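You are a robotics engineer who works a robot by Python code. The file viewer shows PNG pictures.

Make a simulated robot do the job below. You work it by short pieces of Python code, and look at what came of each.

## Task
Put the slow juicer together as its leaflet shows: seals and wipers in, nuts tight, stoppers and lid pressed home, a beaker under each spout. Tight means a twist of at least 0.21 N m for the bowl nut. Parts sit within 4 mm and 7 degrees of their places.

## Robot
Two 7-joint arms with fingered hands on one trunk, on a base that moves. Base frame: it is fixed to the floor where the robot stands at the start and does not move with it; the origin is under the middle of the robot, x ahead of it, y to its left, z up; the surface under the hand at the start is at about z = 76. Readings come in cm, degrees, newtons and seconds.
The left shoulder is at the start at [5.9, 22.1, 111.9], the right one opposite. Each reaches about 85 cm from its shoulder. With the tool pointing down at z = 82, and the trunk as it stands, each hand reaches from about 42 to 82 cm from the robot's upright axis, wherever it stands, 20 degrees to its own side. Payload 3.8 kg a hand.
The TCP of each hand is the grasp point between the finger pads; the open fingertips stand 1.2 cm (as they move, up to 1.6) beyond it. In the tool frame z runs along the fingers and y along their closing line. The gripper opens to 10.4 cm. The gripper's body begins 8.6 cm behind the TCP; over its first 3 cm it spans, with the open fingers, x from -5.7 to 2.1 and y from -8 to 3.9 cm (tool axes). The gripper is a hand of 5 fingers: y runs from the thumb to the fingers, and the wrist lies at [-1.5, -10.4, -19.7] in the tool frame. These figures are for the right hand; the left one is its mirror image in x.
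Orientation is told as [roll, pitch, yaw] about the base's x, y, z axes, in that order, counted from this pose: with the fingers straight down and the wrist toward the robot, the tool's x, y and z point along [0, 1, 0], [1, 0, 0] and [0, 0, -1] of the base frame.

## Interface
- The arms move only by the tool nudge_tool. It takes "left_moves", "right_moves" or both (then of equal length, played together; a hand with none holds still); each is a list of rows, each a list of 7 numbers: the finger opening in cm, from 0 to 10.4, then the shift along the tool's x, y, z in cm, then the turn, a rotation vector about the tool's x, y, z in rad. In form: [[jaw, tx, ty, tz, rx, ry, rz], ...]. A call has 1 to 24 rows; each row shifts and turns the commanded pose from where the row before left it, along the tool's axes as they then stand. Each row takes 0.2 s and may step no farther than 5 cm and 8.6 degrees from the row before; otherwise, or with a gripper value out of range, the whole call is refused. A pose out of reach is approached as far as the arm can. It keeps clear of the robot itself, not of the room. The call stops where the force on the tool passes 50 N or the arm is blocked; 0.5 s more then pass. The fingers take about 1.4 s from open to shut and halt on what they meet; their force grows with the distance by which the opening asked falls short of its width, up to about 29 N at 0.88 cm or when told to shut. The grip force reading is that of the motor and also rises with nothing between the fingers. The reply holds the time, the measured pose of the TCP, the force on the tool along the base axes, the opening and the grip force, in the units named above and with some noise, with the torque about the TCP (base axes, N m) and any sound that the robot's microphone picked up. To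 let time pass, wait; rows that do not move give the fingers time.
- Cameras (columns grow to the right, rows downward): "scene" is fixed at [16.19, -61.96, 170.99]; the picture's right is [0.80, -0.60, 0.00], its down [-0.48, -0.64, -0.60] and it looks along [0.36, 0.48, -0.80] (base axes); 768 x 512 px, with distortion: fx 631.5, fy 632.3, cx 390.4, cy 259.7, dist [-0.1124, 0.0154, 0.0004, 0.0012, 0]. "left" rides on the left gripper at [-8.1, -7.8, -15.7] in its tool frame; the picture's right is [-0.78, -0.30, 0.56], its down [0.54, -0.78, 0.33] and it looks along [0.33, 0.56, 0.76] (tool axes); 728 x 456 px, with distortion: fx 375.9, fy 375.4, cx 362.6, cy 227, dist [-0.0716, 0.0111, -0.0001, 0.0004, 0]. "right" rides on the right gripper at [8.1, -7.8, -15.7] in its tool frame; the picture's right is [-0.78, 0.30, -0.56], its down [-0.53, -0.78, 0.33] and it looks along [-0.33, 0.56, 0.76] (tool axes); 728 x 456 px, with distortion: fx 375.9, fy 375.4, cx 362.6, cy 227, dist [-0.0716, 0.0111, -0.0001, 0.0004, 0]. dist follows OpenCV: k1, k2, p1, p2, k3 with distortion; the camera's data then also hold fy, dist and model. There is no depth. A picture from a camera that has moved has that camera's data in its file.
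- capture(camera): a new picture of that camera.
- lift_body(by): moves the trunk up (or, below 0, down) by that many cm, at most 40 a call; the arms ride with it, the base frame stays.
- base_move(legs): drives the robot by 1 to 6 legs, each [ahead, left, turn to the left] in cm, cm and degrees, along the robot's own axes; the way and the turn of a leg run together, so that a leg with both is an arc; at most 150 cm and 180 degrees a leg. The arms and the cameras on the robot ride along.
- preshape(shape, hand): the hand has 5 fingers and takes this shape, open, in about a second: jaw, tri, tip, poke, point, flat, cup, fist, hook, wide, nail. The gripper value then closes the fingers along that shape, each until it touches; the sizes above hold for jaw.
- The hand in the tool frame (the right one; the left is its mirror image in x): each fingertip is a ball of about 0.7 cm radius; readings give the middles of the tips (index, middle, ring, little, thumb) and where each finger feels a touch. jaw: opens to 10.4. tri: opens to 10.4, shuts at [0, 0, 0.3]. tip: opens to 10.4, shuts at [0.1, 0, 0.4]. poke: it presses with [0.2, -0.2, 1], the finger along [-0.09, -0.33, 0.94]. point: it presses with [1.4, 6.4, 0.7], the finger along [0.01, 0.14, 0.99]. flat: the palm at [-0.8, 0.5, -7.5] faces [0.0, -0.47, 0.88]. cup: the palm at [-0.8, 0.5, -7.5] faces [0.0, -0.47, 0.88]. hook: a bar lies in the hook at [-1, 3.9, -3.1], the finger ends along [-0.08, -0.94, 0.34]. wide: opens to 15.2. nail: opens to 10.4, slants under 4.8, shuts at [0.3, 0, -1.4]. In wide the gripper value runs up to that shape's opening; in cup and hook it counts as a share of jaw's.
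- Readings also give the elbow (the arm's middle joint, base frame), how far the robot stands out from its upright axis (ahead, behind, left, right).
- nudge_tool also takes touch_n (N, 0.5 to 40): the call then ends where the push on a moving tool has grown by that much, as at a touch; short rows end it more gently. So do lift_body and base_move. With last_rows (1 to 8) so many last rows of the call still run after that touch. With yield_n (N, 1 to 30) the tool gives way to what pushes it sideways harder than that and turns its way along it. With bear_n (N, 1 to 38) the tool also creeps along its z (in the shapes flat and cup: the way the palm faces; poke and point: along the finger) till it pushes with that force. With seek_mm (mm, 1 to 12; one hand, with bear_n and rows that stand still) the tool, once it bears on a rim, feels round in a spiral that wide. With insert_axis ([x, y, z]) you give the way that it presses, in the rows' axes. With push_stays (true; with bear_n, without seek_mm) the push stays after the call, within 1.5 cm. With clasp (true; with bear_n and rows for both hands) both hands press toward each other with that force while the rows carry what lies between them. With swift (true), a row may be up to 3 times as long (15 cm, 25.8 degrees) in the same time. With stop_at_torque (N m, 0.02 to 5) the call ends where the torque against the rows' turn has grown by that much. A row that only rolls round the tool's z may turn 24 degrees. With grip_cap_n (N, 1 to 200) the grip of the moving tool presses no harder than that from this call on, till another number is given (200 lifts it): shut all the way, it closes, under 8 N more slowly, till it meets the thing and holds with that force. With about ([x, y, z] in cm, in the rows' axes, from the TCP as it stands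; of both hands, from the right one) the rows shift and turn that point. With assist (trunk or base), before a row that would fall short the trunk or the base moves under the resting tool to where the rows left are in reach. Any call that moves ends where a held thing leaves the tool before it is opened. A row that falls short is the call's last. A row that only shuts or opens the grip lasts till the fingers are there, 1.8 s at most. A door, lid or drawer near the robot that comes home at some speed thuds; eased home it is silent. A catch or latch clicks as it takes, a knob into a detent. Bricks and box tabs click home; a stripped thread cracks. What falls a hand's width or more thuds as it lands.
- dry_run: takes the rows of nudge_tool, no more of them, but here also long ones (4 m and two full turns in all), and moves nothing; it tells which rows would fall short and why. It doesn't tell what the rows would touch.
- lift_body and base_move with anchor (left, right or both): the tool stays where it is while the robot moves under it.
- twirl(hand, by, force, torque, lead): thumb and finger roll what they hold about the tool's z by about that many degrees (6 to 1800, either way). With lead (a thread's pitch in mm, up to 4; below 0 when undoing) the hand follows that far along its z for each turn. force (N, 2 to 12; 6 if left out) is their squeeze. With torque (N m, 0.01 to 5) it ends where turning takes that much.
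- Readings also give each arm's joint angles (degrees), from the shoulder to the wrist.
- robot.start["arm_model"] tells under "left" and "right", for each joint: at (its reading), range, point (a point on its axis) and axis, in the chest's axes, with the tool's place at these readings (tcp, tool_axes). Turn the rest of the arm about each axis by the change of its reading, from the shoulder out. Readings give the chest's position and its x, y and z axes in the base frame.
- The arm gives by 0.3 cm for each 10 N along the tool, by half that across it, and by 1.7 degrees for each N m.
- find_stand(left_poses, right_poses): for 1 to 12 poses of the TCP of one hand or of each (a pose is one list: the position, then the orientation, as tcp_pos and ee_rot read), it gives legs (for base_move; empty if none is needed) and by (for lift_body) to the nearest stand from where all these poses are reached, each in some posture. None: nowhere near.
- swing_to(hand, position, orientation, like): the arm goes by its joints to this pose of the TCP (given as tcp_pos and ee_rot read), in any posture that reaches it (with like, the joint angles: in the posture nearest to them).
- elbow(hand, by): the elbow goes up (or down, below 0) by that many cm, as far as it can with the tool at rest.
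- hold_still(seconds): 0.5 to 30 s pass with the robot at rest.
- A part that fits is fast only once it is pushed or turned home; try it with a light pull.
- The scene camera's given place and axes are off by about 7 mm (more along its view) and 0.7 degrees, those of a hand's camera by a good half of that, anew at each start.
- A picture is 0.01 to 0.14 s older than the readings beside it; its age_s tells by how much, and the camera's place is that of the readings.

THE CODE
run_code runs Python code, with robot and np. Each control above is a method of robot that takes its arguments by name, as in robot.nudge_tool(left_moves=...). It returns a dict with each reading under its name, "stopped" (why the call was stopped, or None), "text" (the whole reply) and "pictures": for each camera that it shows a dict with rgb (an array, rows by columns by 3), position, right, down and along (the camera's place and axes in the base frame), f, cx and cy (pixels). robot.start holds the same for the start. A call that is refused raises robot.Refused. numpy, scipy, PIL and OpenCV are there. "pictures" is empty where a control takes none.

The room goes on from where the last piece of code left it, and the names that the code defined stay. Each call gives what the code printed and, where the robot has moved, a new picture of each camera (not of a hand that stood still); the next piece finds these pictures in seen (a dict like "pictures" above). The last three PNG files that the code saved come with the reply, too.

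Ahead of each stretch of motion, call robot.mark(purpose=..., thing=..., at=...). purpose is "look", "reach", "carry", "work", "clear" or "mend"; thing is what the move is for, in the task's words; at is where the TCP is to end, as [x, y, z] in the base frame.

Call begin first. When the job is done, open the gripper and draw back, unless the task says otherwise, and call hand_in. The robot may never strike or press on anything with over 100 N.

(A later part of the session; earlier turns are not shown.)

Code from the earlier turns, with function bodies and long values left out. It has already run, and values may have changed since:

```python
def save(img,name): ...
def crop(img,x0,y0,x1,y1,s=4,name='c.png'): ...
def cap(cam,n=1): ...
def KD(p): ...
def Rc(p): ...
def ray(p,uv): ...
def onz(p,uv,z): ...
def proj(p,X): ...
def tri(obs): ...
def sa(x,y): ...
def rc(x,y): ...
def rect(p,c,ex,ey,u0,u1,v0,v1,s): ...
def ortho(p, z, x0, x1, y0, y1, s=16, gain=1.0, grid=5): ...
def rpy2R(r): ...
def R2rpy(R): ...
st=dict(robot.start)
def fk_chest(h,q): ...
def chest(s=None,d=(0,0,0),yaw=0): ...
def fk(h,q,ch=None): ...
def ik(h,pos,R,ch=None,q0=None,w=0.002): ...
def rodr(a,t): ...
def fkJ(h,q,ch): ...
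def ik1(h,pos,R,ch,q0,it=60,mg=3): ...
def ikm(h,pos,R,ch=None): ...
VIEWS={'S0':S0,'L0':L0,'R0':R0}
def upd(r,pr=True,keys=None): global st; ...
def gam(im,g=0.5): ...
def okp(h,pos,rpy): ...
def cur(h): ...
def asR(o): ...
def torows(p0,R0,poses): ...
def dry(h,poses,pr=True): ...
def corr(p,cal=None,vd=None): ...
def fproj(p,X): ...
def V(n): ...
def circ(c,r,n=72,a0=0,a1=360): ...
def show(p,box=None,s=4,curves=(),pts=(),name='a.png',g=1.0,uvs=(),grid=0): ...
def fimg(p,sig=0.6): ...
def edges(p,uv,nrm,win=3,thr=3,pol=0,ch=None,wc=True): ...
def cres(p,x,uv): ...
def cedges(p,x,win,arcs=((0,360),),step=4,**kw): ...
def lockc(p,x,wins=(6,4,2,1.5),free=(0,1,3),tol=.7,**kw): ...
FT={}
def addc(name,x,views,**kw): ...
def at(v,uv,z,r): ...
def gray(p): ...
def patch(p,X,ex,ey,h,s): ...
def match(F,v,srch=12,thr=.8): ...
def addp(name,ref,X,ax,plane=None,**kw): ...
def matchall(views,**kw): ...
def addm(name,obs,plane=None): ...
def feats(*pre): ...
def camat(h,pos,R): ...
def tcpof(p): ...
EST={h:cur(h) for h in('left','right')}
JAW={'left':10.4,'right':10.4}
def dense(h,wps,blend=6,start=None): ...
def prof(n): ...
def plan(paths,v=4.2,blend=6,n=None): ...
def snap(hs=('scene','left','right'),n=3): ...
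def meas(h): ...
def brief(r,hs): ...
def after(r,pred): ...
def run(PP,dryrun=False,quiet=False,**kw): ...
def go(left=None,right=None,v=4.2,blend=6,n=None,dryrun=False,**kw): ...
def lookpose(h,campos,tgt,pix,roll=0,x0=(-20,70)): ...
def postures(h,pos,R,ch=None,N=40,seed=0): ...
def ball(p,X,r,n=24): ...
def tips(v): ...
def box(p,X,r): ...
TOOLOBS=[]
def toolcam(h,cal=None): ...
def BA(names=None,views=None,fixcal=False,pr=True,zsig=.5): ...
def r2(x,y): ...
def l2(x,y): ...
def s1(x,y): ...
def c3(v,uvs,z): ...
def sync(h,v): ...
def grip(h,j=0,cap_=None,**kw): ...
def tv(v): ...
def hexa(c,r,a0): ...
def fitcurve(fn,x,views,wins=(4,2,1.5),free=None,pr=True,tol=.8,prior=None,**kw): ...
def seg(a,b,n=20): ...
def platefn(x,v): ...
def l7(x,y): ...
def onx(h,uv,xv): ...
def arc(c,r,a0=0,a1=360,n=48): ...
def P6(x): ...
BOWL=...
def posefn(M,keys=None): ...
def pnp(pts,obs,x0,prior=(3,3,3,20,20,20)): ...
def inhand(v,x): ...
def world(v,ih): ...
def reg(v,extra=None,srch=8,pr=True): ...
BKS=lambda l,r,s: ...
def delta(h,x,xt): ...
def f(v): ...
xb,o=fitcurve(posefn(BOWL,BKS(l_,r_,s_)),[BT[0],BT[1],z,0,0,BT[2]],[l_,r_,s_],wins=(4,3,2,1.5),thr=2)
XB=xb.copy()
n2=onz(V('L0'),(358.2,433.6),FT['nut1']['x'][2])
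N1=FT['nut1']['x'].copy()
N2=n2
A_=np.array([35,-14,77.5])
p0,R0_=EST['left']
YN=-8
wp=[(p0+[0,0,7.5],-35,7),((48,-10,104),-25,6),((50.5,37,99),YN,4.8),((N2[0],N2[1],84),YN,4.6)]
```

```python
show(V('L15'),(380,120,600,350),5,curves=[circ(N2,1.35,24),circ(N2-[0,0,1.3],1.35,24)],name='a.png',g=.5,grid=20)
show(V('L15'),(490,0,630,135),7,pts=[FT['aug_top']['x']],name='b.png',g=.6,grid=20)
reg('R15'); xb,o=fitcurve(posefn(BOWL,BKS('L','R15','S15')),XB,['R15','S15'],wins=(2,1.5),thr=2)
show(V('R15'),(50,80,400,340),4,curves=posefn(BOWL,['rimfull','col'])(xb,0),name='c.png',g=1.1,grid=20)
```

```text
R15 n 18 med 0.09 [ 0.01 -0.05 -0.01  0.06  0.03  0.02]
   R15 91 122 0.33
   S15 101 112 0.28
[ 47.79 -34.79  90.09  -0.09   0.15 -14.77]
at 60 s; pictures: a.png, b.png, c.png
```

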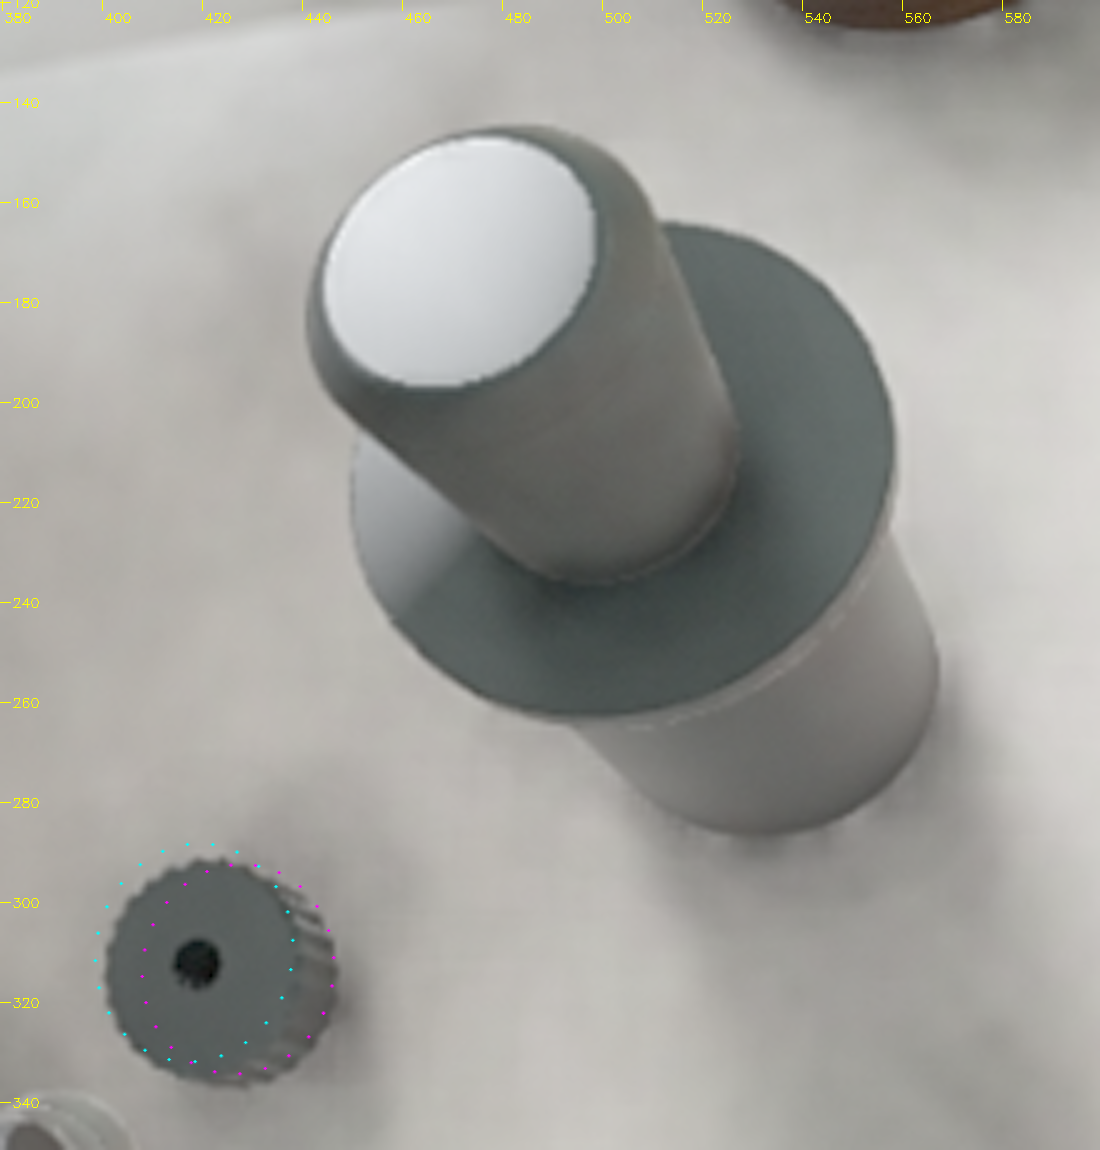

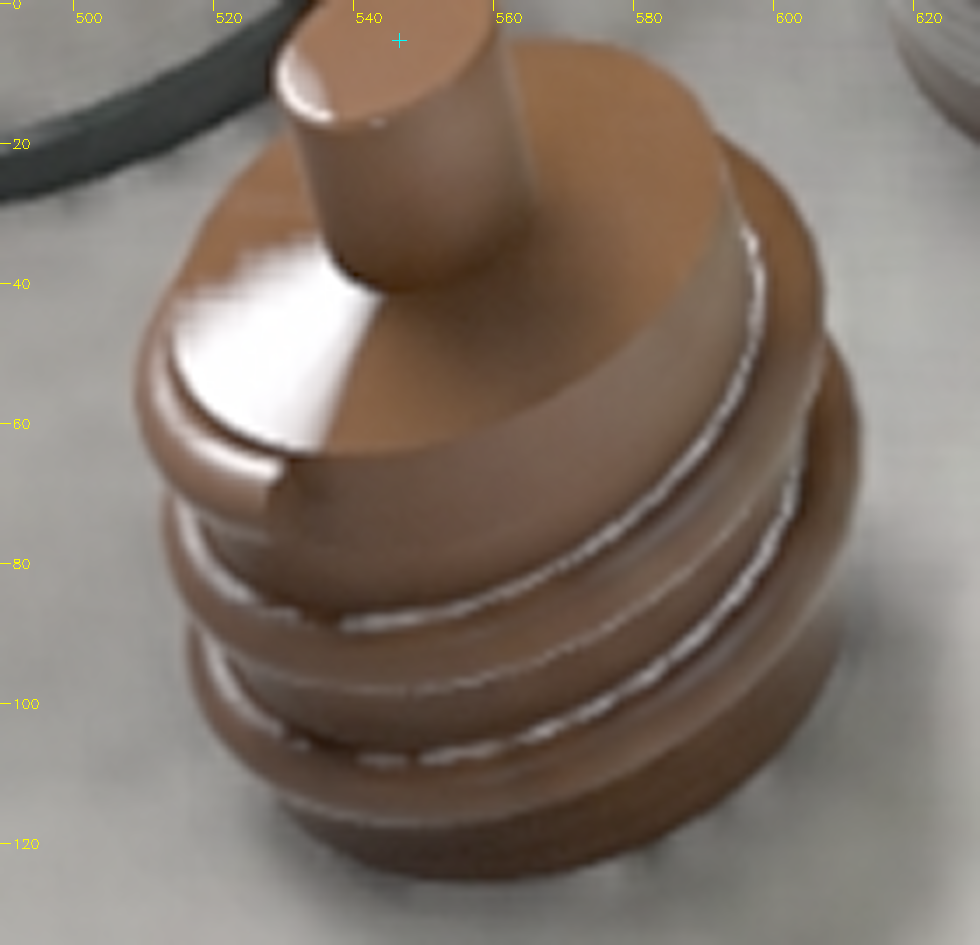

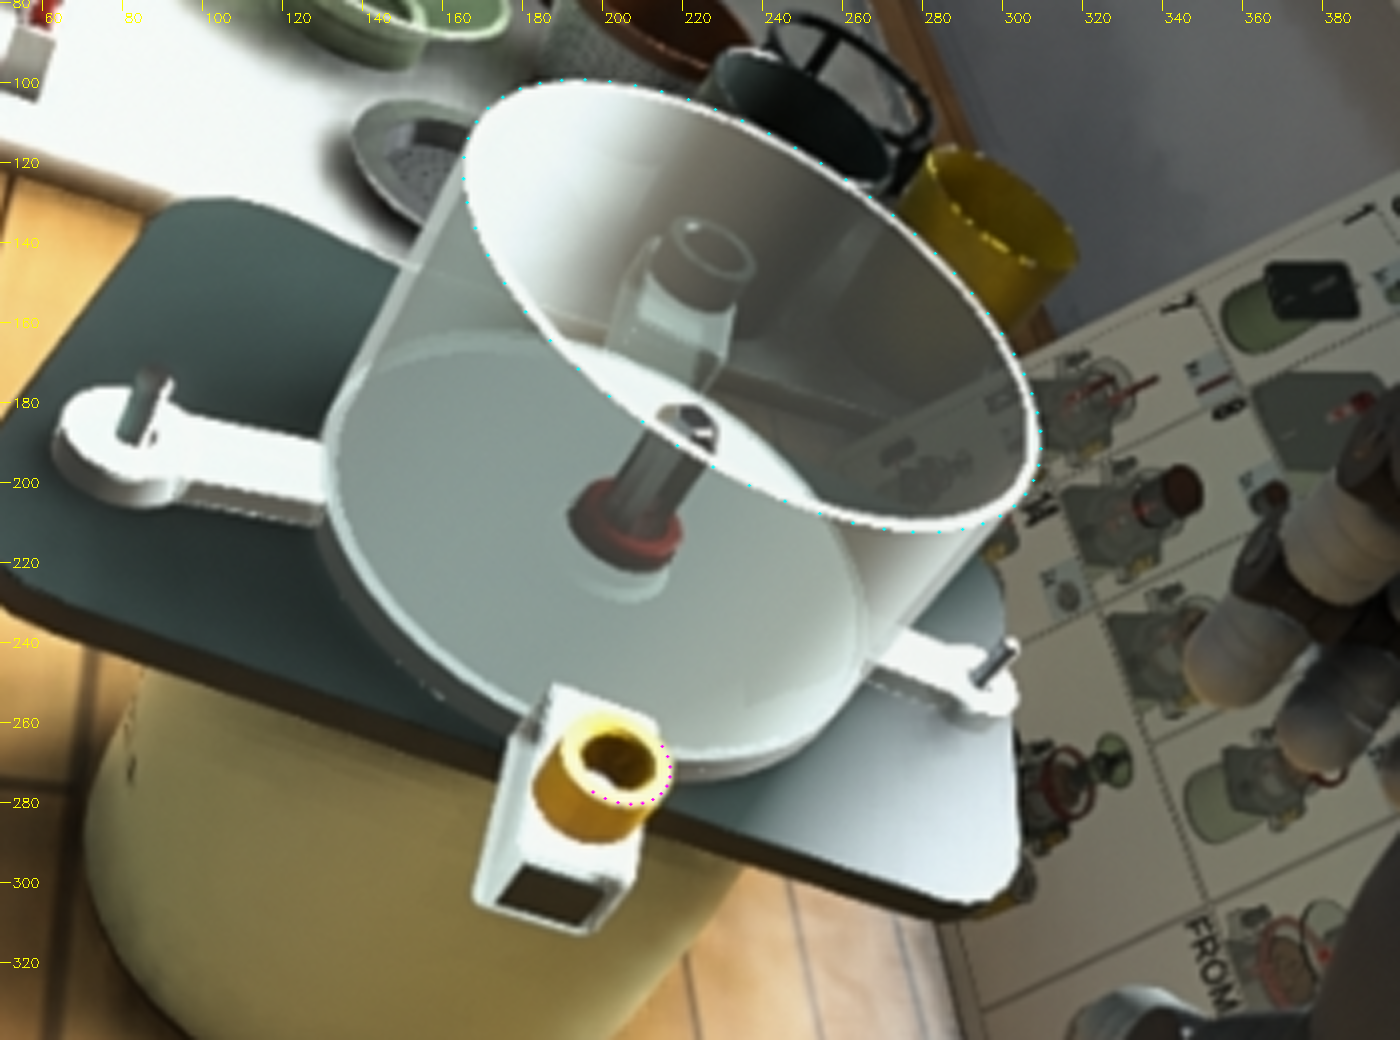

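```python
XB=xb.copy()
def rel(v,X):
    "a point measured in hand view v, moved into the frame of my pose estimate"
    h=VIEWS[v]['cam']; d=EST[h][0]-tcpof(VIEWS[v])[0]; return np.array(X)+d*[1,1,.5]
n2=rel('L15',onz(V('L15'),(418.9,312.2),78.5)); print(n2)
tg=np.r_[n2[:2],78.2]-asR(YN)@[.03,-.1,0]
r=go(left=[(tg,YN,4.0)],v=2.2,quiet=True)
r=grip('left',0,10)
A_=np.array([35.5,-14.0,78.2-.62])
robot.mark(purpose='carry',thing='bowl nut',at=A_.tolist())
wp=[(tg+[0,0,15],YN),((43,12,94),-25),(A_+[0,0,12],-40),(A_+[0,0,.9],-40)]
go(left=wp,dryrun=True,blend=6)
```

```text
[50.64 36.23 78.54]
left tcp [50.82, 36.14, 78.17] [-0.1, -0.2, -7.9] F [-0.4, 0.4, -0.2] T [0.02, -0.02, -0.02] open 2.29 grip 7.4 q [81.2, 86.6, -93.4, 97.7, 81.1, -31.2, 7.0] est [50.79 36.15 78.21] [-0.01 -0.13 -7.93]
  > left_mean force: [0.07, 0.06, 0.18]
  > left_touch: [[-0.62, 1.12, 0.33], [0.72, 1.21, 0.42], -, -, [-0.13, -1.39, 0.27]]
  > right_mean force: [-0.05, -0.06, -0.18]
  > left joints allow a turn about the tool's z of: [0.0, -180.0]
  > stops so far: 1
[[-0.95, 1.58, 0.33], [0.88, 1.74, 0.37], [2.5, -0.72, -5.56], [3.7, -0.78, -6.3], [-0.04, -2.03, 0.36]]
21 rows; every row is in reach
at 62 s; pictures: scene, left
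```

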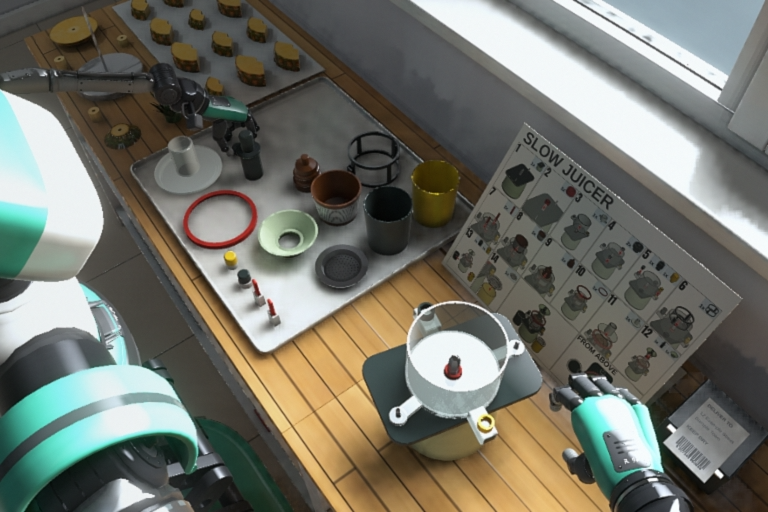

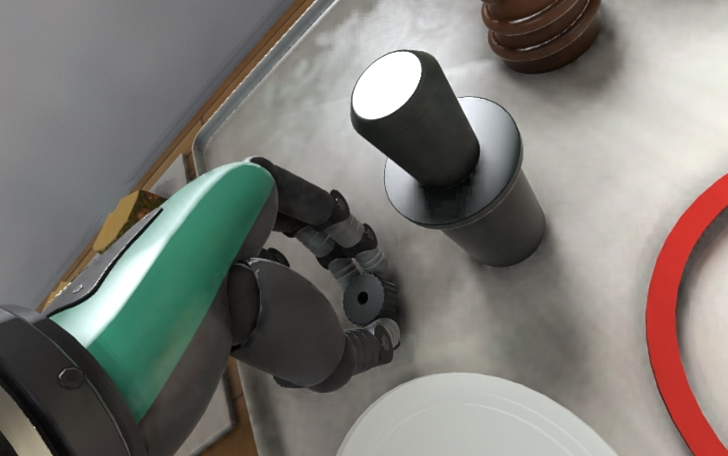

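```python
snap(('left',))
r=go(left=wp,blend=6)
snap(('left',))
p0,R0_=EST['left']
r=go(left=[(p0+[0,0,-1.3],R0_)],n=4,touch_n=2.5)
```

```text
views ['L16']
left tcp [35.35, -14.06, 78.28] [0.1, 0.0, -39.7] F [-0.2, 0.7, -0.1] T [-0.01, -0.01, -0.05] open 1.84 grip 10.2 q [80.2, 31.5, -100.4, 127.4, 29.9, -67.2, 67.6] est [ 35.46 -14.02  78.4 ] [  0.05  -0.   -39.91]
  > left_touch: [[-0.69, 1.05, 0.37], [0.73, 1.13, 0.32], -, -, [-0.14, -1.38, 0.3]]
  > left joints allow a turn about the tool's z of: [220.0, -110.0]
  > stops so far: 1
views ['L17']
left tcp [35.36, -13.99, 77.69] [0.1, 0.0, -39.7] F [0.1, -0.3, 0.9] T [0.01, -0.02, -0.03] open 1.9 grip 9.9 q [79.3, 31.6, -100.8, 126.8, 28.8, -66.7, 67.5] est [ 35.44 -14.02  77.68] [  0.14  -0.07 -39.66]
  > left_touch: [[-0.69, 1.07, 0.39], [0.68, 1.11, 0.35], -, -, [0.02, -1.35, 0.3]]
  > left joints allow a turn about the tool's z of: [220.0, -110.0]
  > stops so far: 1
  > stopped in row 4 (left hand): the force on the tool changed by as much as was asked; the commanded pose now lies on the row's line, as far along as the tool got
at 68 s; pictures: scene, left
```

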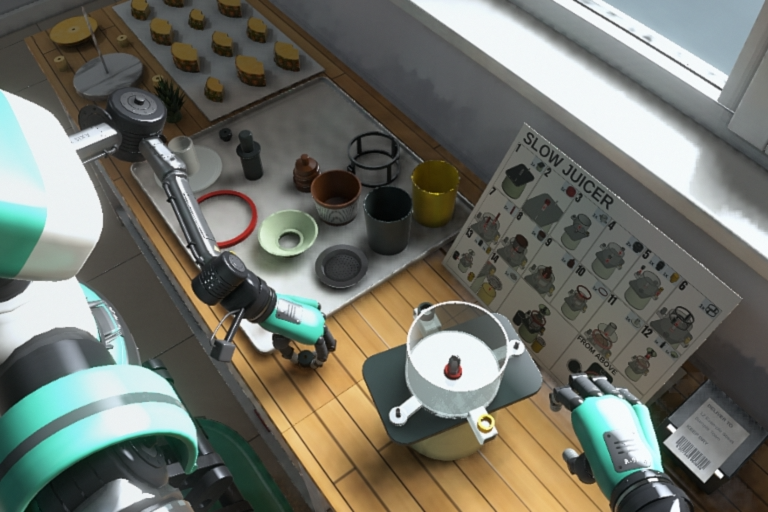

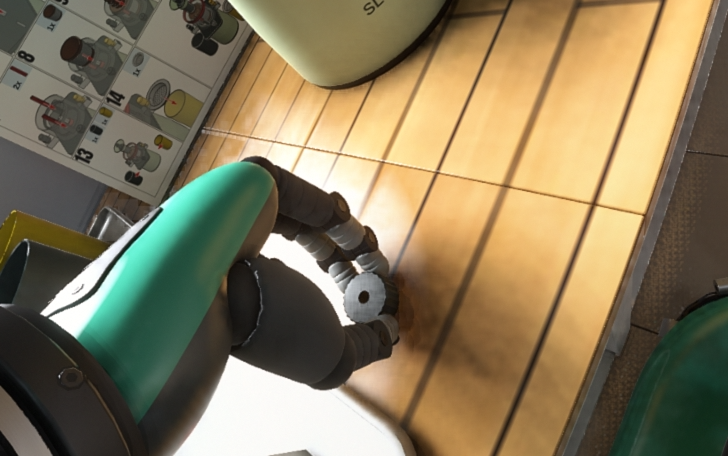

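```python
snap(('left',)); 
NA=onz(V('L18'),(363.7,297.3),77.98); print(NA)
wR=[((38,-46,106),25),((34,-28,103),-20),((35.5,-14.5,94),-55),((35.4,-14,84),-60),((35.4,-14,77.7),-60),((35.4,-15,96),-70),((37.8,-35.1,98),-87),((37.8,-35.1,92),-87)]
q=np.array(st['right_joint angles'])
for p,R,j in plan({'right':wR},blend=1)['right'][::2]:
    q,n=ik1('right',p,R,chest(),q); print(p,round(R2rpy(R)[2]),q,round(n,2),fkJ('right',q,chest())[2][3])
for m,q,e in postures('right',[37.8,-35.1,92],-87,N=40)[:8]: print(round(m),q,e)
```

```text
views ['L18']
[ 35.5  -13.87  77.98]
[ 46.96 -51.57 104.18] 58 [ 12.16  79.89  18.36  85.03 131.24 -81.26 -60.89] 0.0 [  8.85 -59.66 107.97]
[ 43.8  -49.61 104.82] 46 [ -2.82  72.12  42.49 102.34 113.04 -82.49 -37.39] 0.0 [  6.46 -59.15 104.7 ]
[ 40.49 -47.55 105.49] 34 [ -7.85  69.65  52.37 116.36 101.05 -87.17 -16.05] 0.0 [  5.18 -58.94 103.94]
[ 37.67 -44.53 105.75] 21 [-10.39  70.54  57.03 128.52  93.23 -92.11   5.39] 0.0 [  4.83 -59.11 104.58]
[ 36.36 -38.6  104.77] 7 [-11.39  75.55  55.45 141.    86.01 -91.51  33.59] 0.4 [  5.66 -59.63 106.86]
[ 35.04 -32.67 103.78] -8 [ -8.23  99.53  48.31 141.    89.26 -87.56  65.04] 3.67 [  9.92 -59.18 118.12]
[ 34.13 -26.79 102.19] -23 [ -9.2  129.82  48.62 141.    97.46 -81.02  99.45] 3.9 [ 14.38 -51.76 130.72]
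[ 34.77 -21.08  98.38] -38 [-30.93 144.    63.74 141.    93.11 -90.73 132.89] 0.83 [ 23.31 -45.77 130.28]
[ 35.4  -15.36  94.57] -53 [ -63.    144.     84.01  136.79   83.89 -112.    149.  ] 4.21 [ 30.19 -45.54 119.25]
[ 35.43 -14.15  86.96] -59 [-63.   144.    69.77 136.59  77.16 -99.56 156.18] 6.8 [ 30.31 -45.67 118.54]
[ 35.4  -14.    78.67] -60 [-63.   144.    56.29 136.    68.51 -87.94 159.7 ] 9.49 [ 30.32 -45.92 117.9 ]
[ 35.4  -14.4   85.02] -64 [-63.   144.    66.68 135.63  77.89 -97.65 160.84] 7.52 [ 30.32 -45.72 118.39]
[ 35.4  -14.85  93.3 ] -69 [ -63.    144.     80.6   133.37   89.26 -109.98  161.89] 5.98 [ 30.23 -45.55 119.08]
[ 36.06 -20.53  96.55] -75 [ -55.04  144.     76.86  130.47   96.91 -112.    163.83] 1.98 [ 29.09 -45.59 122.2 ]
[ 37.04 -28.73  97.37] -82 [ -46.58  134.46   67.29  131.44   96.68 -111.98  159.63] 0.0 [ 25.17 -49.68 123.51]
[ 37.8  -35.1   96.15] -87 [ -43.27  123.31   59.39  132.2    89.88 -111.98  154.11] 0.0 [ 21.31 -53.76 121.77]
[ 37.8 -35.1  92. ] -87 [ -47.82  124.23   55.96  132.7    84.81 -107.9   157.11] 0.0 [ 22.35 -53.52 120.54]
11 [ -37.64  129.25   45.3   132.69   89.03 -100.75  157.51] [ 22.1  -52.04 124.12]
9 [ 134.85   54.68 -126.85  132.69  -94.18  106.19  -22.76] [ 22.31 -53.21 121.41]
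9 [-26.74 138.45  33.66 132.69  95.21 -89.96 157.1 ] [ 21.52 -48.89 129.02]
8 [-26.41 138.82  33.3  132.69  95.45 -89.56 157.07] [ 21.5  -48.76 129.19]
8 [ 133.9    55.09 -125.82  132.71   85.47 -106.83  157.21] [ 22.32 -53.33 121.09]
7 [ 132.64   55.59 -124.54  132.69  -95.03  107.6   -22.88] [ 22.35 -53.47 120.68]
4 [ -52.97  122.5    61.3   132.7    82.97 -110.89  156.77] [ 22.43 -53.98 118.97]
4 [ 126.56   57.63 -118.21  132.71  -97.2   111.14  -23.27] [ 22.44 -54.02 118.83]
at 68 s; pictures: none, as the robot has not moved
```

```python
def bestm(h,pos,R,d,N=14):
    o=[t for t in postures(h,pos,R,chest(d=d),N=N)]
    return (round(o[0][0]),o[0][1].round(0).tolist()) if o else None
for d in((0,0,0),(-8,0,0),(0,12,0),(0,24,0),(0,30,0)):
    print(d)
    for nm,pos,yw in(('near-87',(37.8,-35.1,92),-87),('near-70',(37.8,-35.1,92),-70),('nut1 60',(50.7,42.1,78.2),60),('nut1 45',(50.7,42.1,78.2),45)):
        print('   ',nm,bestm('right',pos,yw,d))
print(robot.find_stand(right_poses=[[50.7,42.1,78.2,0,0,60],[37.8,-35.1,92,0,0,-85]])['text'])
for yw in(0,30,45): print('A',yw,bestm('right',(35.5,-13.9,77.7),yw,(0,0,0)))
```

```text
(0, 0, 0)
    near-87 (9, [-27.0, 138.0, 34.0, 133.0, 95.0, -90.0, 157.0])
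    near-70 (5, [-26.0, 131.0, 34.0, 139.0, 83.0, -90.0, 145.0])
    nut1 60 None
    nut1 45 None
(-8, 0, 0)
    near-87 (6, [121.0, 50.0, -114.0, 115.0, 79.0, -109.0, 147.0])
    near-70 (5, [111.0, 57.0, -102.0, 122.0, -114.0, 110.0, -50.0])
    nut1 60 None
    nut1 45 None
(0, 12, 0)
    near-87 (11, [-12.0, 108.0, 17.0, 133.0, -107.0, 101.0, -44.0])
    near-70 (6, [14.0, 97.0, -7.0, 138.0, -120.0, 101.0, -64.0])
    nut1 60 None
    nut1 45 None
(0, 24, 0)
    near-87 (21, [22.0, 114.0, -24.0, 123.0, 70.0, -84.0, 118.0])
    near-70 (17, [69.0, 106.0, -64.0, 127.0, -123.0, 85.0, -83.0])
    nut1 60 (3, [82.0, -14.0, -91.0, 52.0, -113.0, 45.0, -169.0])
    nut1 45 (6, [68.0, -17.0, -74.0, 56.0, -144.0, 58.0, -154.0])
(0, 30, 0)
    near-87 (27, [20.0, 120.0, -30.0, 115.0, 73.0, -72.0, 112.0])
    near-70 (25, [66.0, 110.0, -64.0, 119.0, -121.0, 77.0, -91.0])
    nut1 60 (11, [111.0, -12.0, -131.0, 69.0, -74.0, 19.0, -160.0])
    nut1 45 (19, [94.0, -4.0, -108.0, 73.0, -119.0, 43.0, -132.0])
legs: [[0.0, 30.0, 0.0]]
by: -10.0
A 0 (7, [-16.0, -9.0, -31.0, 137.0, -32.0, -81.0, 14.0])
A 30 (6, [64.0, 54.0, -88.0, 138.0, -157.0, 67.0, -118.0])
A 45 (8, [28.0, 49.0, -50.0, 136.0, -149.0, 67.0, -158.0])
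at 68 s; pictures: scene
```

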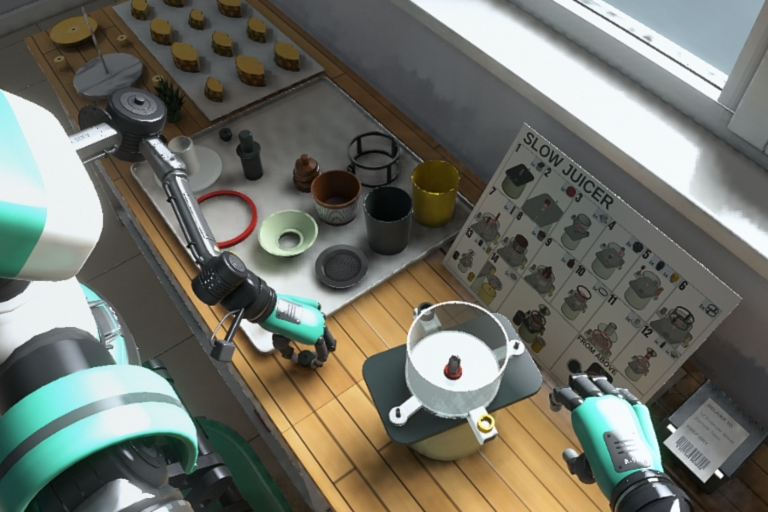

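```python
def dry2(left=None,right=None,blend=6,v=4.2):
    PP=plan({h:w for h,w in(('left',left),('right',right)) if w is not None},v,blend); n=len(next(iter(PP.values()))); k=int(np.ceil(n/24))
    r=robot.dry_run(**{h+'_moves':torows(*EST[h],[(p,R,min(j,10.4)) for p,R,j in P_[::-1][::k][::-1]]) for h,P_ in PP.items()}); print(n,[l for l in r['text'].split('\n') if 'fingertips' not in l])
p0,R0_=EST['left']
LP=np.array([40,30,106.])
for yw in(15,30,45):
    dry2(left=[(p0+[0,0,14],-40),((38,10,102),-20),(LP,0),(LP+[0,0,.1],0)],right=[((41,-45,106),45),((38,-26,103),yw),((36.5,-14.5,96),yw),((35.5,-13.9,84),yw),((35.5,-13.9,77.7),yw)])
```

```text
18 ['left hand would fall short: row 9 (row 9: joint 4 at its end (1 is at the shoulder); short by 3.8 cm and 3.0 degrees; another posture of the arm reaches the last pose; with assist the robot looks for a place from which the rows are in reach)', 'right hand would fall short: row 10, 11, 12, 13, 14, 15, 16, 17 (row 10: joint 4 at its end (1 is at the shoulder); short by 3.0 cm and 2.0 degrees; another posture of the arm reaches the last pose; with assist the robot looks for a place from which the rows are in reach)']
18 ['left hand would fall short: row 9 (row 9: joint 4 at its end (1 is at the shoulder); short by 3.8 cm and 3.0 degrees; another posture of the arm reaches the last pose; with assist the robot looks for a place from which the rows are in reach)', 'right hand would fall short: row 11, 12, 13, 14, 15, 16, 17 (row 11: joint 4 at its end (1 is at the shoulder); short by 2.1 cm and 0.0 degrees; another posture of the arm reaches the last pose; with assist the robot looks for a place from which the rows are in reach)']
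18 ['left hand would fall short: row 9 (row 9: joint 4 at its end (1 is at the shoulder); short by 3.8 cm and 3.0 degrees; another posture of the arm reaches the last pose; with assist the robot looks for a place from which the rows are in reach)']
at 68 s; pictures: scene
```

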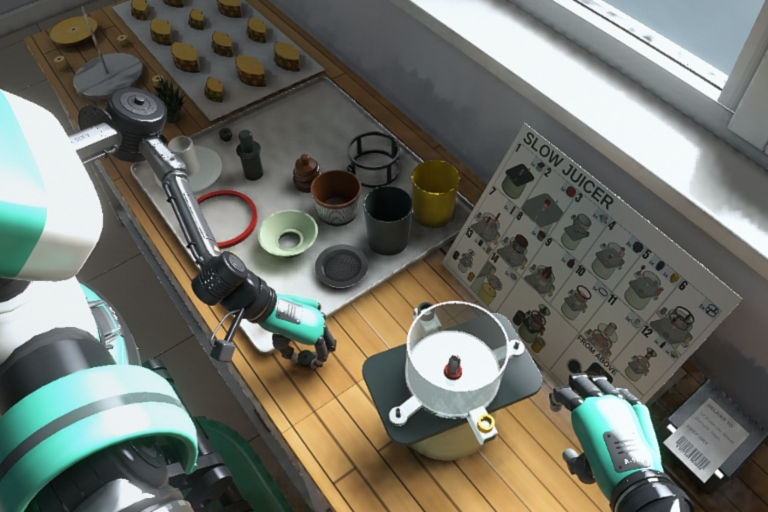

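```python
show(V('S15'),(20,0,260,160),5,name='a.png',g=.6,grid=20)
save(ortho(V('S2'),76,15,90,40,115,12,1.8),'b.png')
b=onz(V('S2'),(106.5,68),77.5); print(b,[ (z,fproj(V('S2'),np.array([[b[0],b[1],z]]))[0]) for z in(85,90,95,100)])
```

```text
[38.61 82.9  77.5 ] [(85, array([96.4 , 42.13])), (90, array([89.35, 23.89])), (95, array([82.01,  4.79])), (100, array([ 74.4 , -15.19]))]
at 68 s; pictures: a.png, b.png
```

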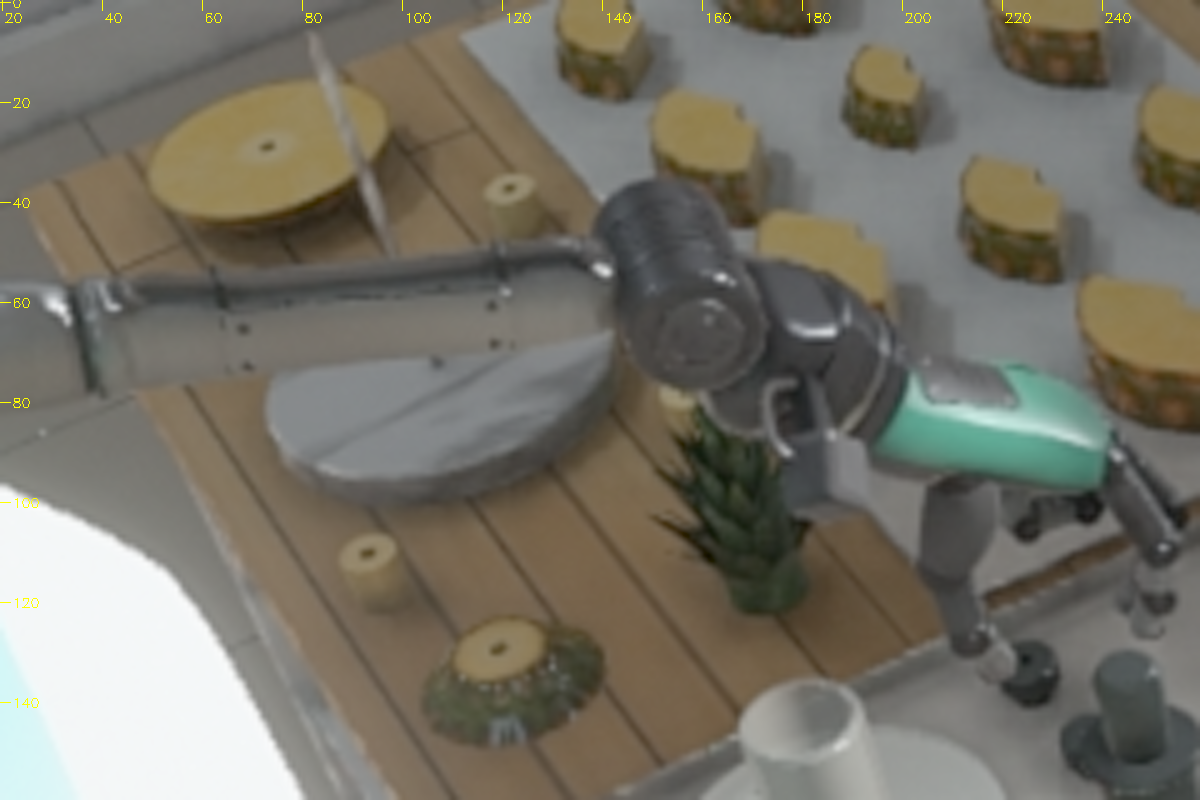

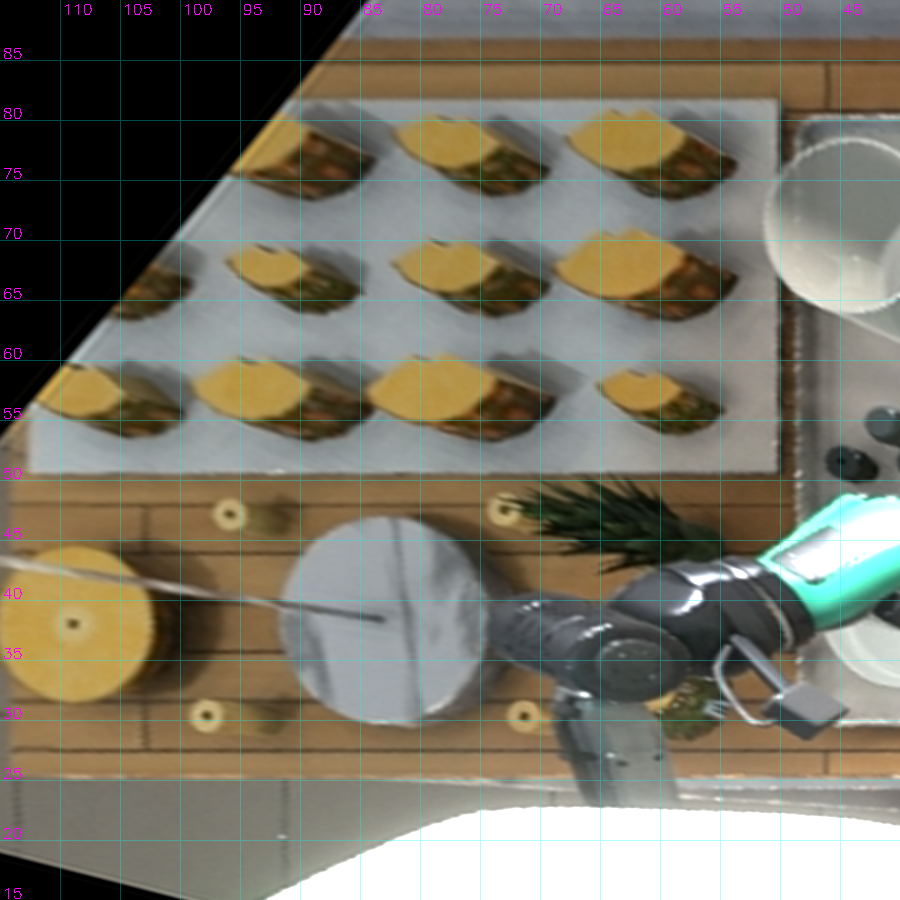

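```python
p0,R0_=EST['left']; LP=np.array([48,31,106.])
wl=[(p0+[0,0,13],-40,5),((45,8,101),-20),(LP,0),(LP+[0,0,.1],0)]
wr=[((41,-45,106),45,5),((38,-26,103),45),((36.5,-14.5,96),45),((35.5,-13.9,83.5),45,4.6)]
dry2(left=wl,right=wr)
robot.mark(purpose='clear',thing='bowl nut',at=LP.tolist())
grip('left',4.2)
robot.mark(purpose='reach',thing='bowl nut',at=[35.5,-13.9,77.7])
upd(robot.preshape(shape='tip',hand='right'),False); JAW['right']=10.4; print(st['right_fingertips'])
r=go(left=wl,right=wr); print(st['right_fingertips'],st['chest position']); snap()
```

```text
17 ['every row is in reach']
left tcp [35.35, -13.99, 77.66] [0.1, 0.0, -39.7] F [0.6, 0.1, -0.7] T [0.01, -0.01, 0.01] open 4.22 grip 0.0 q [79.3, 31.6, -100.8, 126.7, 28.9, -66.6, 67.5] est [ 35.44 -14.02  77.67] [  0.14  -0.06 -39.66]
  > left_mean force: [0.15, -0.26, 0.58]
  > right_mean force: [-0.05, 0.0, 0.13]
  > left joints allow a turn about the tool's z of: [220.0, -110.0]
  > stops so far: 1
[[-0.88, 2.82, 0.35], [0.78, 2.82, 0.48], [2.51, -0.52, -5.7], [3.61, -0.87, -6.34], [-0.02, -2.93, 0.28]]
[[0.01, 5.46, 0.25], [-0.88, -0.43, -4.3], [-2.53, -0.69, -5.25], [-3.68, -0.77, -5.62], [-0.06, -5.85, 0.24]]
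left tcp [48.45, 31.06, 106.0] [0.0, -0.2, -0.4] F [-0.5, 0.0, 0.5] T [0.0, -0.01, -0.03] open 4.9 grip 0.0 q [97.7, 88.8, -64.8, 111.8, 84.2, -77.2, 22.9] est [ 48.47  31.13 105.92] [ 0.07 -0.22 -0.38]
right tcp [35.34, -13.98, 83.52] [0.0, 0.1, 45.0] F [-0.3, 0.4, -0.4] T [0.0, 0.0, 0.01] open 4.72 grip 0.2 q [-49.8, 136.0, 40.6, 141.7, 38.0, -37.6, 76.9] est [ 35.46 -13.93  83.47] [-0.01  0.   44.99]
  > left joints allow a turn about the tool's z of: [110.0, -140.0]
  > right joints allow a turn about the tool's z of: [40.0, -20.0]
  > stops so far: 1
[[-0.04, 3.07, 0.43], [-0.94, -0.48, -4.71], [-2.57, -0.71, -5.53], [-3.59, -0.72, -6.24], [0.01, -3.15, 0.28]] [1.84, -8.49, 112.93]
views ['S19', 'L19', 'R19']
at 75 s; pictures: scene, right, left
```

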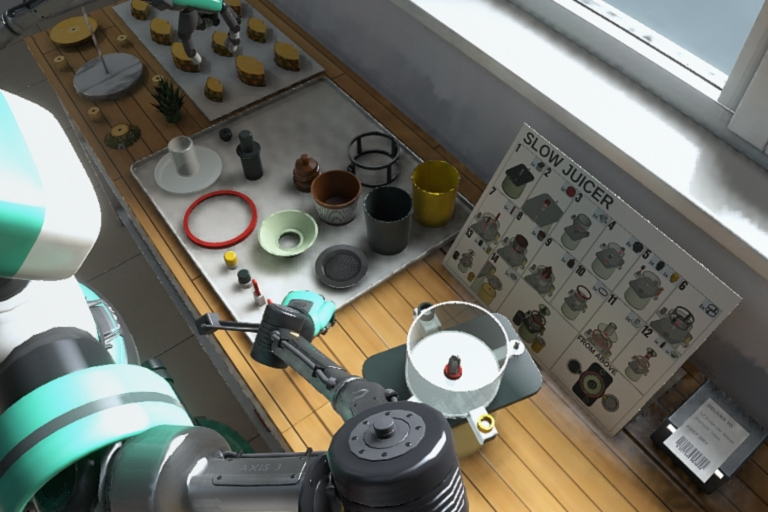

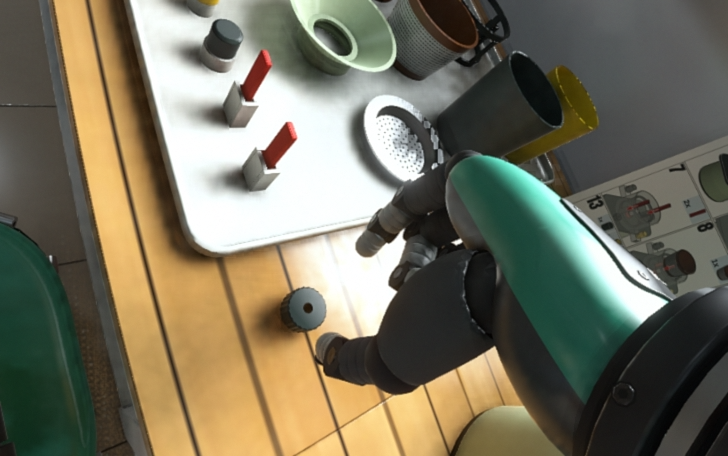

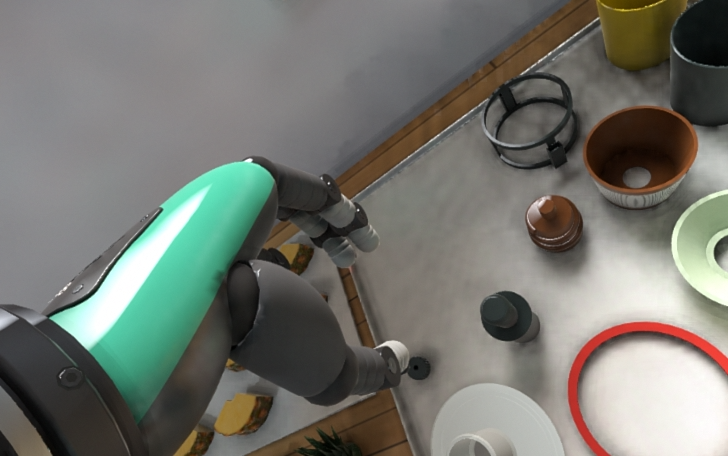

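```python
p=V('R19'); print(onz(p,(307.8,307.3),77.98))
show(p,(260,215,420,385),6,curves=[ball(p,t,.7) for t in tips('R19')[[0,4]]]+[circ(NA,1.3,24),circ(NA-[0,0,1.3],1.3,24)],name='a.png',g=.6,grid=20)
show(p,(180,0,320,200),6,pts=[FT['dstop']['x']],name='b.png',g=.7,grid=20)
```

```text
[ 35.42 -13.98  77.98]
at 75 s; pictures: a.png, b.png
```

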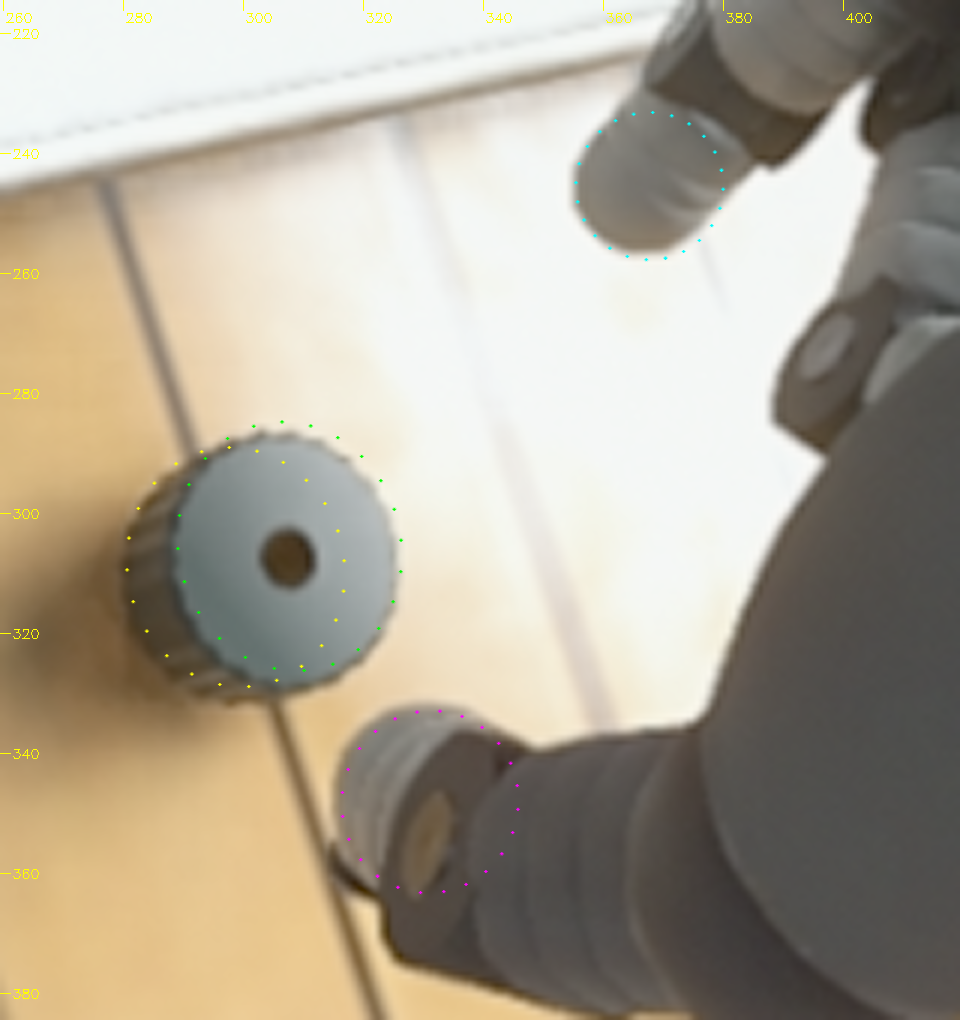

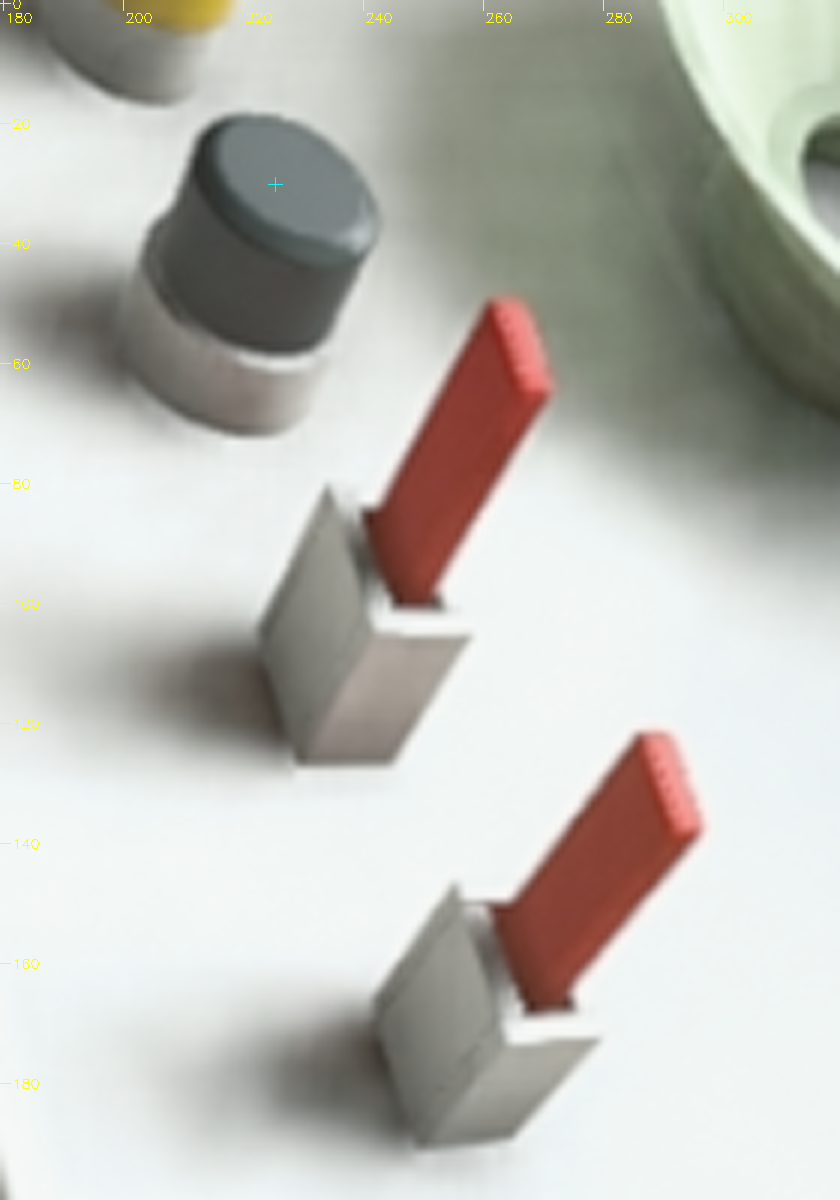

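```python
tc=toolcam('right'); ft=np.array(VIEWS['R19']['st']['right_fingertips'])
for i,d in((0,(-.6,-1.0)),(4,(-1.2,-.8))): TOOLOBS.append(('right',ft[i],fproj(tc,ft[[i]])[0]+d,1.2))
na=rel('R19',onz(V('R19'),(307.6,307.3),77.98)); print(na)
tg=np.r_[na[:2],77.72]
r=go(right=[(tg,45,4.0)],v=2.2)
r=grip('right',0,10); v=snap(('right',))[0]
show(V(v),(300,240,420,370),6,pts=[tcpof(VIEWS[v])[0]*[1,1,0]+[0,0,77.98]],name='a.png',g=.6,grid=20)
wr=[(tg+[0,0,22],45),((50,-22,104),60),((59,-36,103),72),((57.5,-37.3,96),75)]
dry2(right=wr)
```

```text
[ 35.44 -13.9   78.06]
right tcp [35.47, -13.85, 77.68] [0.0, 0.1, 45.0] F [0.1, 0.2, -0.1] T [-0.02, 0.0, 0.02] open 3.82 grip 0.1 q [-63.1, 137.1, 41.2, 136.4, 24.6, -39.2, 81.2] est [ 35.46 -13.91  77.69] [-0.01  0.01 44.98]
  > right joints allow a turn about the tool's z of: [30.0, -30.0]
  > stops so far: 1
right tcp [35.48, -13.85, 77.7] [-0.1, 0.1, 45.0] F [-0.2, 0.3, 0.2] T [0.0, -0.03, 0.03] open 2.33 grip 9.9 q [-63.0, 137.1, 41.2, 136.4, 24.6, -39.2, 81.2] est [ 35.47 -13.91  77.68] [-0.04  0.01 44.97]
  > left_mean force: [-0.03, 0.12, -0.07]
  > right_mean force: [-0.05, -0.12, -0.03]
  > right_touch: [[0.06, 1.38, 0.39], -, -, -, [0.11, -1.41, 0.31]]
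  > right joints allow a turn about the tool's z of: [30.0, -30.0]
  > stops so far: 1
[[0.04, 1.86, 0.36], [-0.88, -0.42, -4.96], [-2.42, -0.68, -5.66], [-3.6, -0.8, -6.34], [0.0, -1.9, 0.3]]
views ['R20']
17 ['right hand would fall short: row 4 (row 4: joint 4 at its end (1 is at the shoulder); short by 2.1 cm and 0.0 degrees; another posture of the arm reaches the last pose; with assist the robot looks for a place from which the rows are in reach)']
at 78 s; pictures: scene, right, a.png
```

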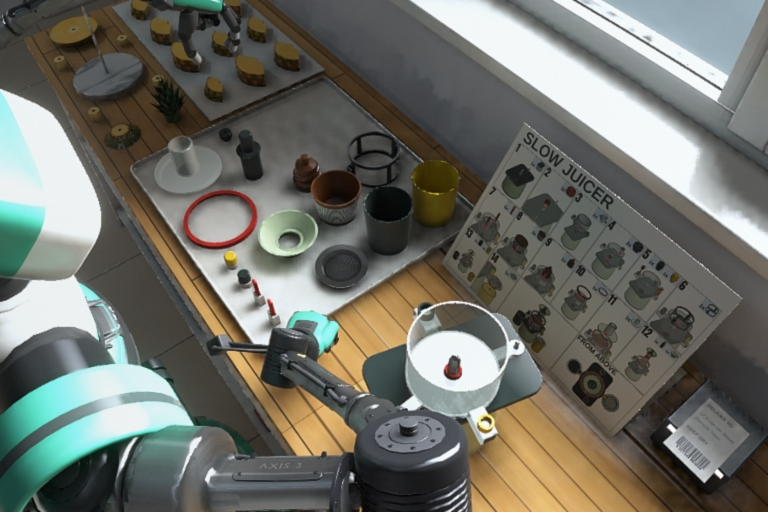

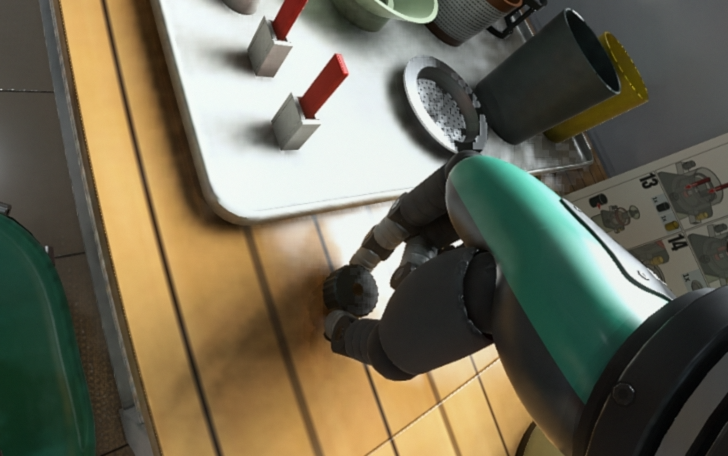

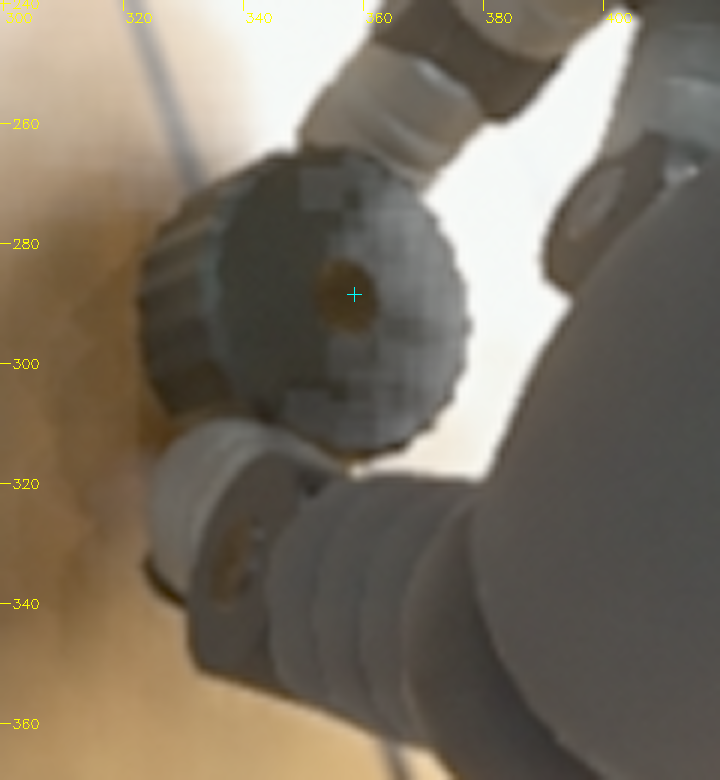

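```python
FS=FT['fstud']['x'].copy(); NS=FT['nstud']['x'].copy(); print(FS,NS)
h_=np.r_[FS[:2],94.7]
wr=[(tg+[1,1,9],45),((46,-13,101),52),((58.5,-31,103),72),(h_+[.3,0,6],75),(h_,75)]
dry2(right=wr,blend=5)
robot.mark(purpose='carry',thing='bowl nut',at=[FS[0],FS[1],93.5])
r=go(right=wr,blend=5,v=3.8); s_,r_=snap(('scene','right')); reg(r_)
```

```text
[ 57.49 -37.26  92.24] [ 37.86 -35.08  92.23]
17 ['every row is in reach']
right tcp [57.46, -37.27, 94.72] [0.3, -0.1, 74.7] F [0.2, 0.2, -0.8] T [-0.02, -0.03, 0.02] open 2.14 grip 9.7 q [-61.2, 124.5, 63.8, 73.4, 137.9, -67.4, -69.1] est [ 57.5  -37.29  94.71] [ 0.09 -0.04 74.87]
  > right_touch: [[0.0, 1.35, 0.48], -, -, -, [0.04, -1.27, 0.36]]
  > right joints allow a turn about the tool's z of: [180.0, -40.0]
  > stops so far: 1
views ['S21', 'R21']
R21 n 13 med 0.16 [-0.12 -0.05  0.15  0.1  -0.08 -0.01]
at 82 s; pictures: scene, right
```

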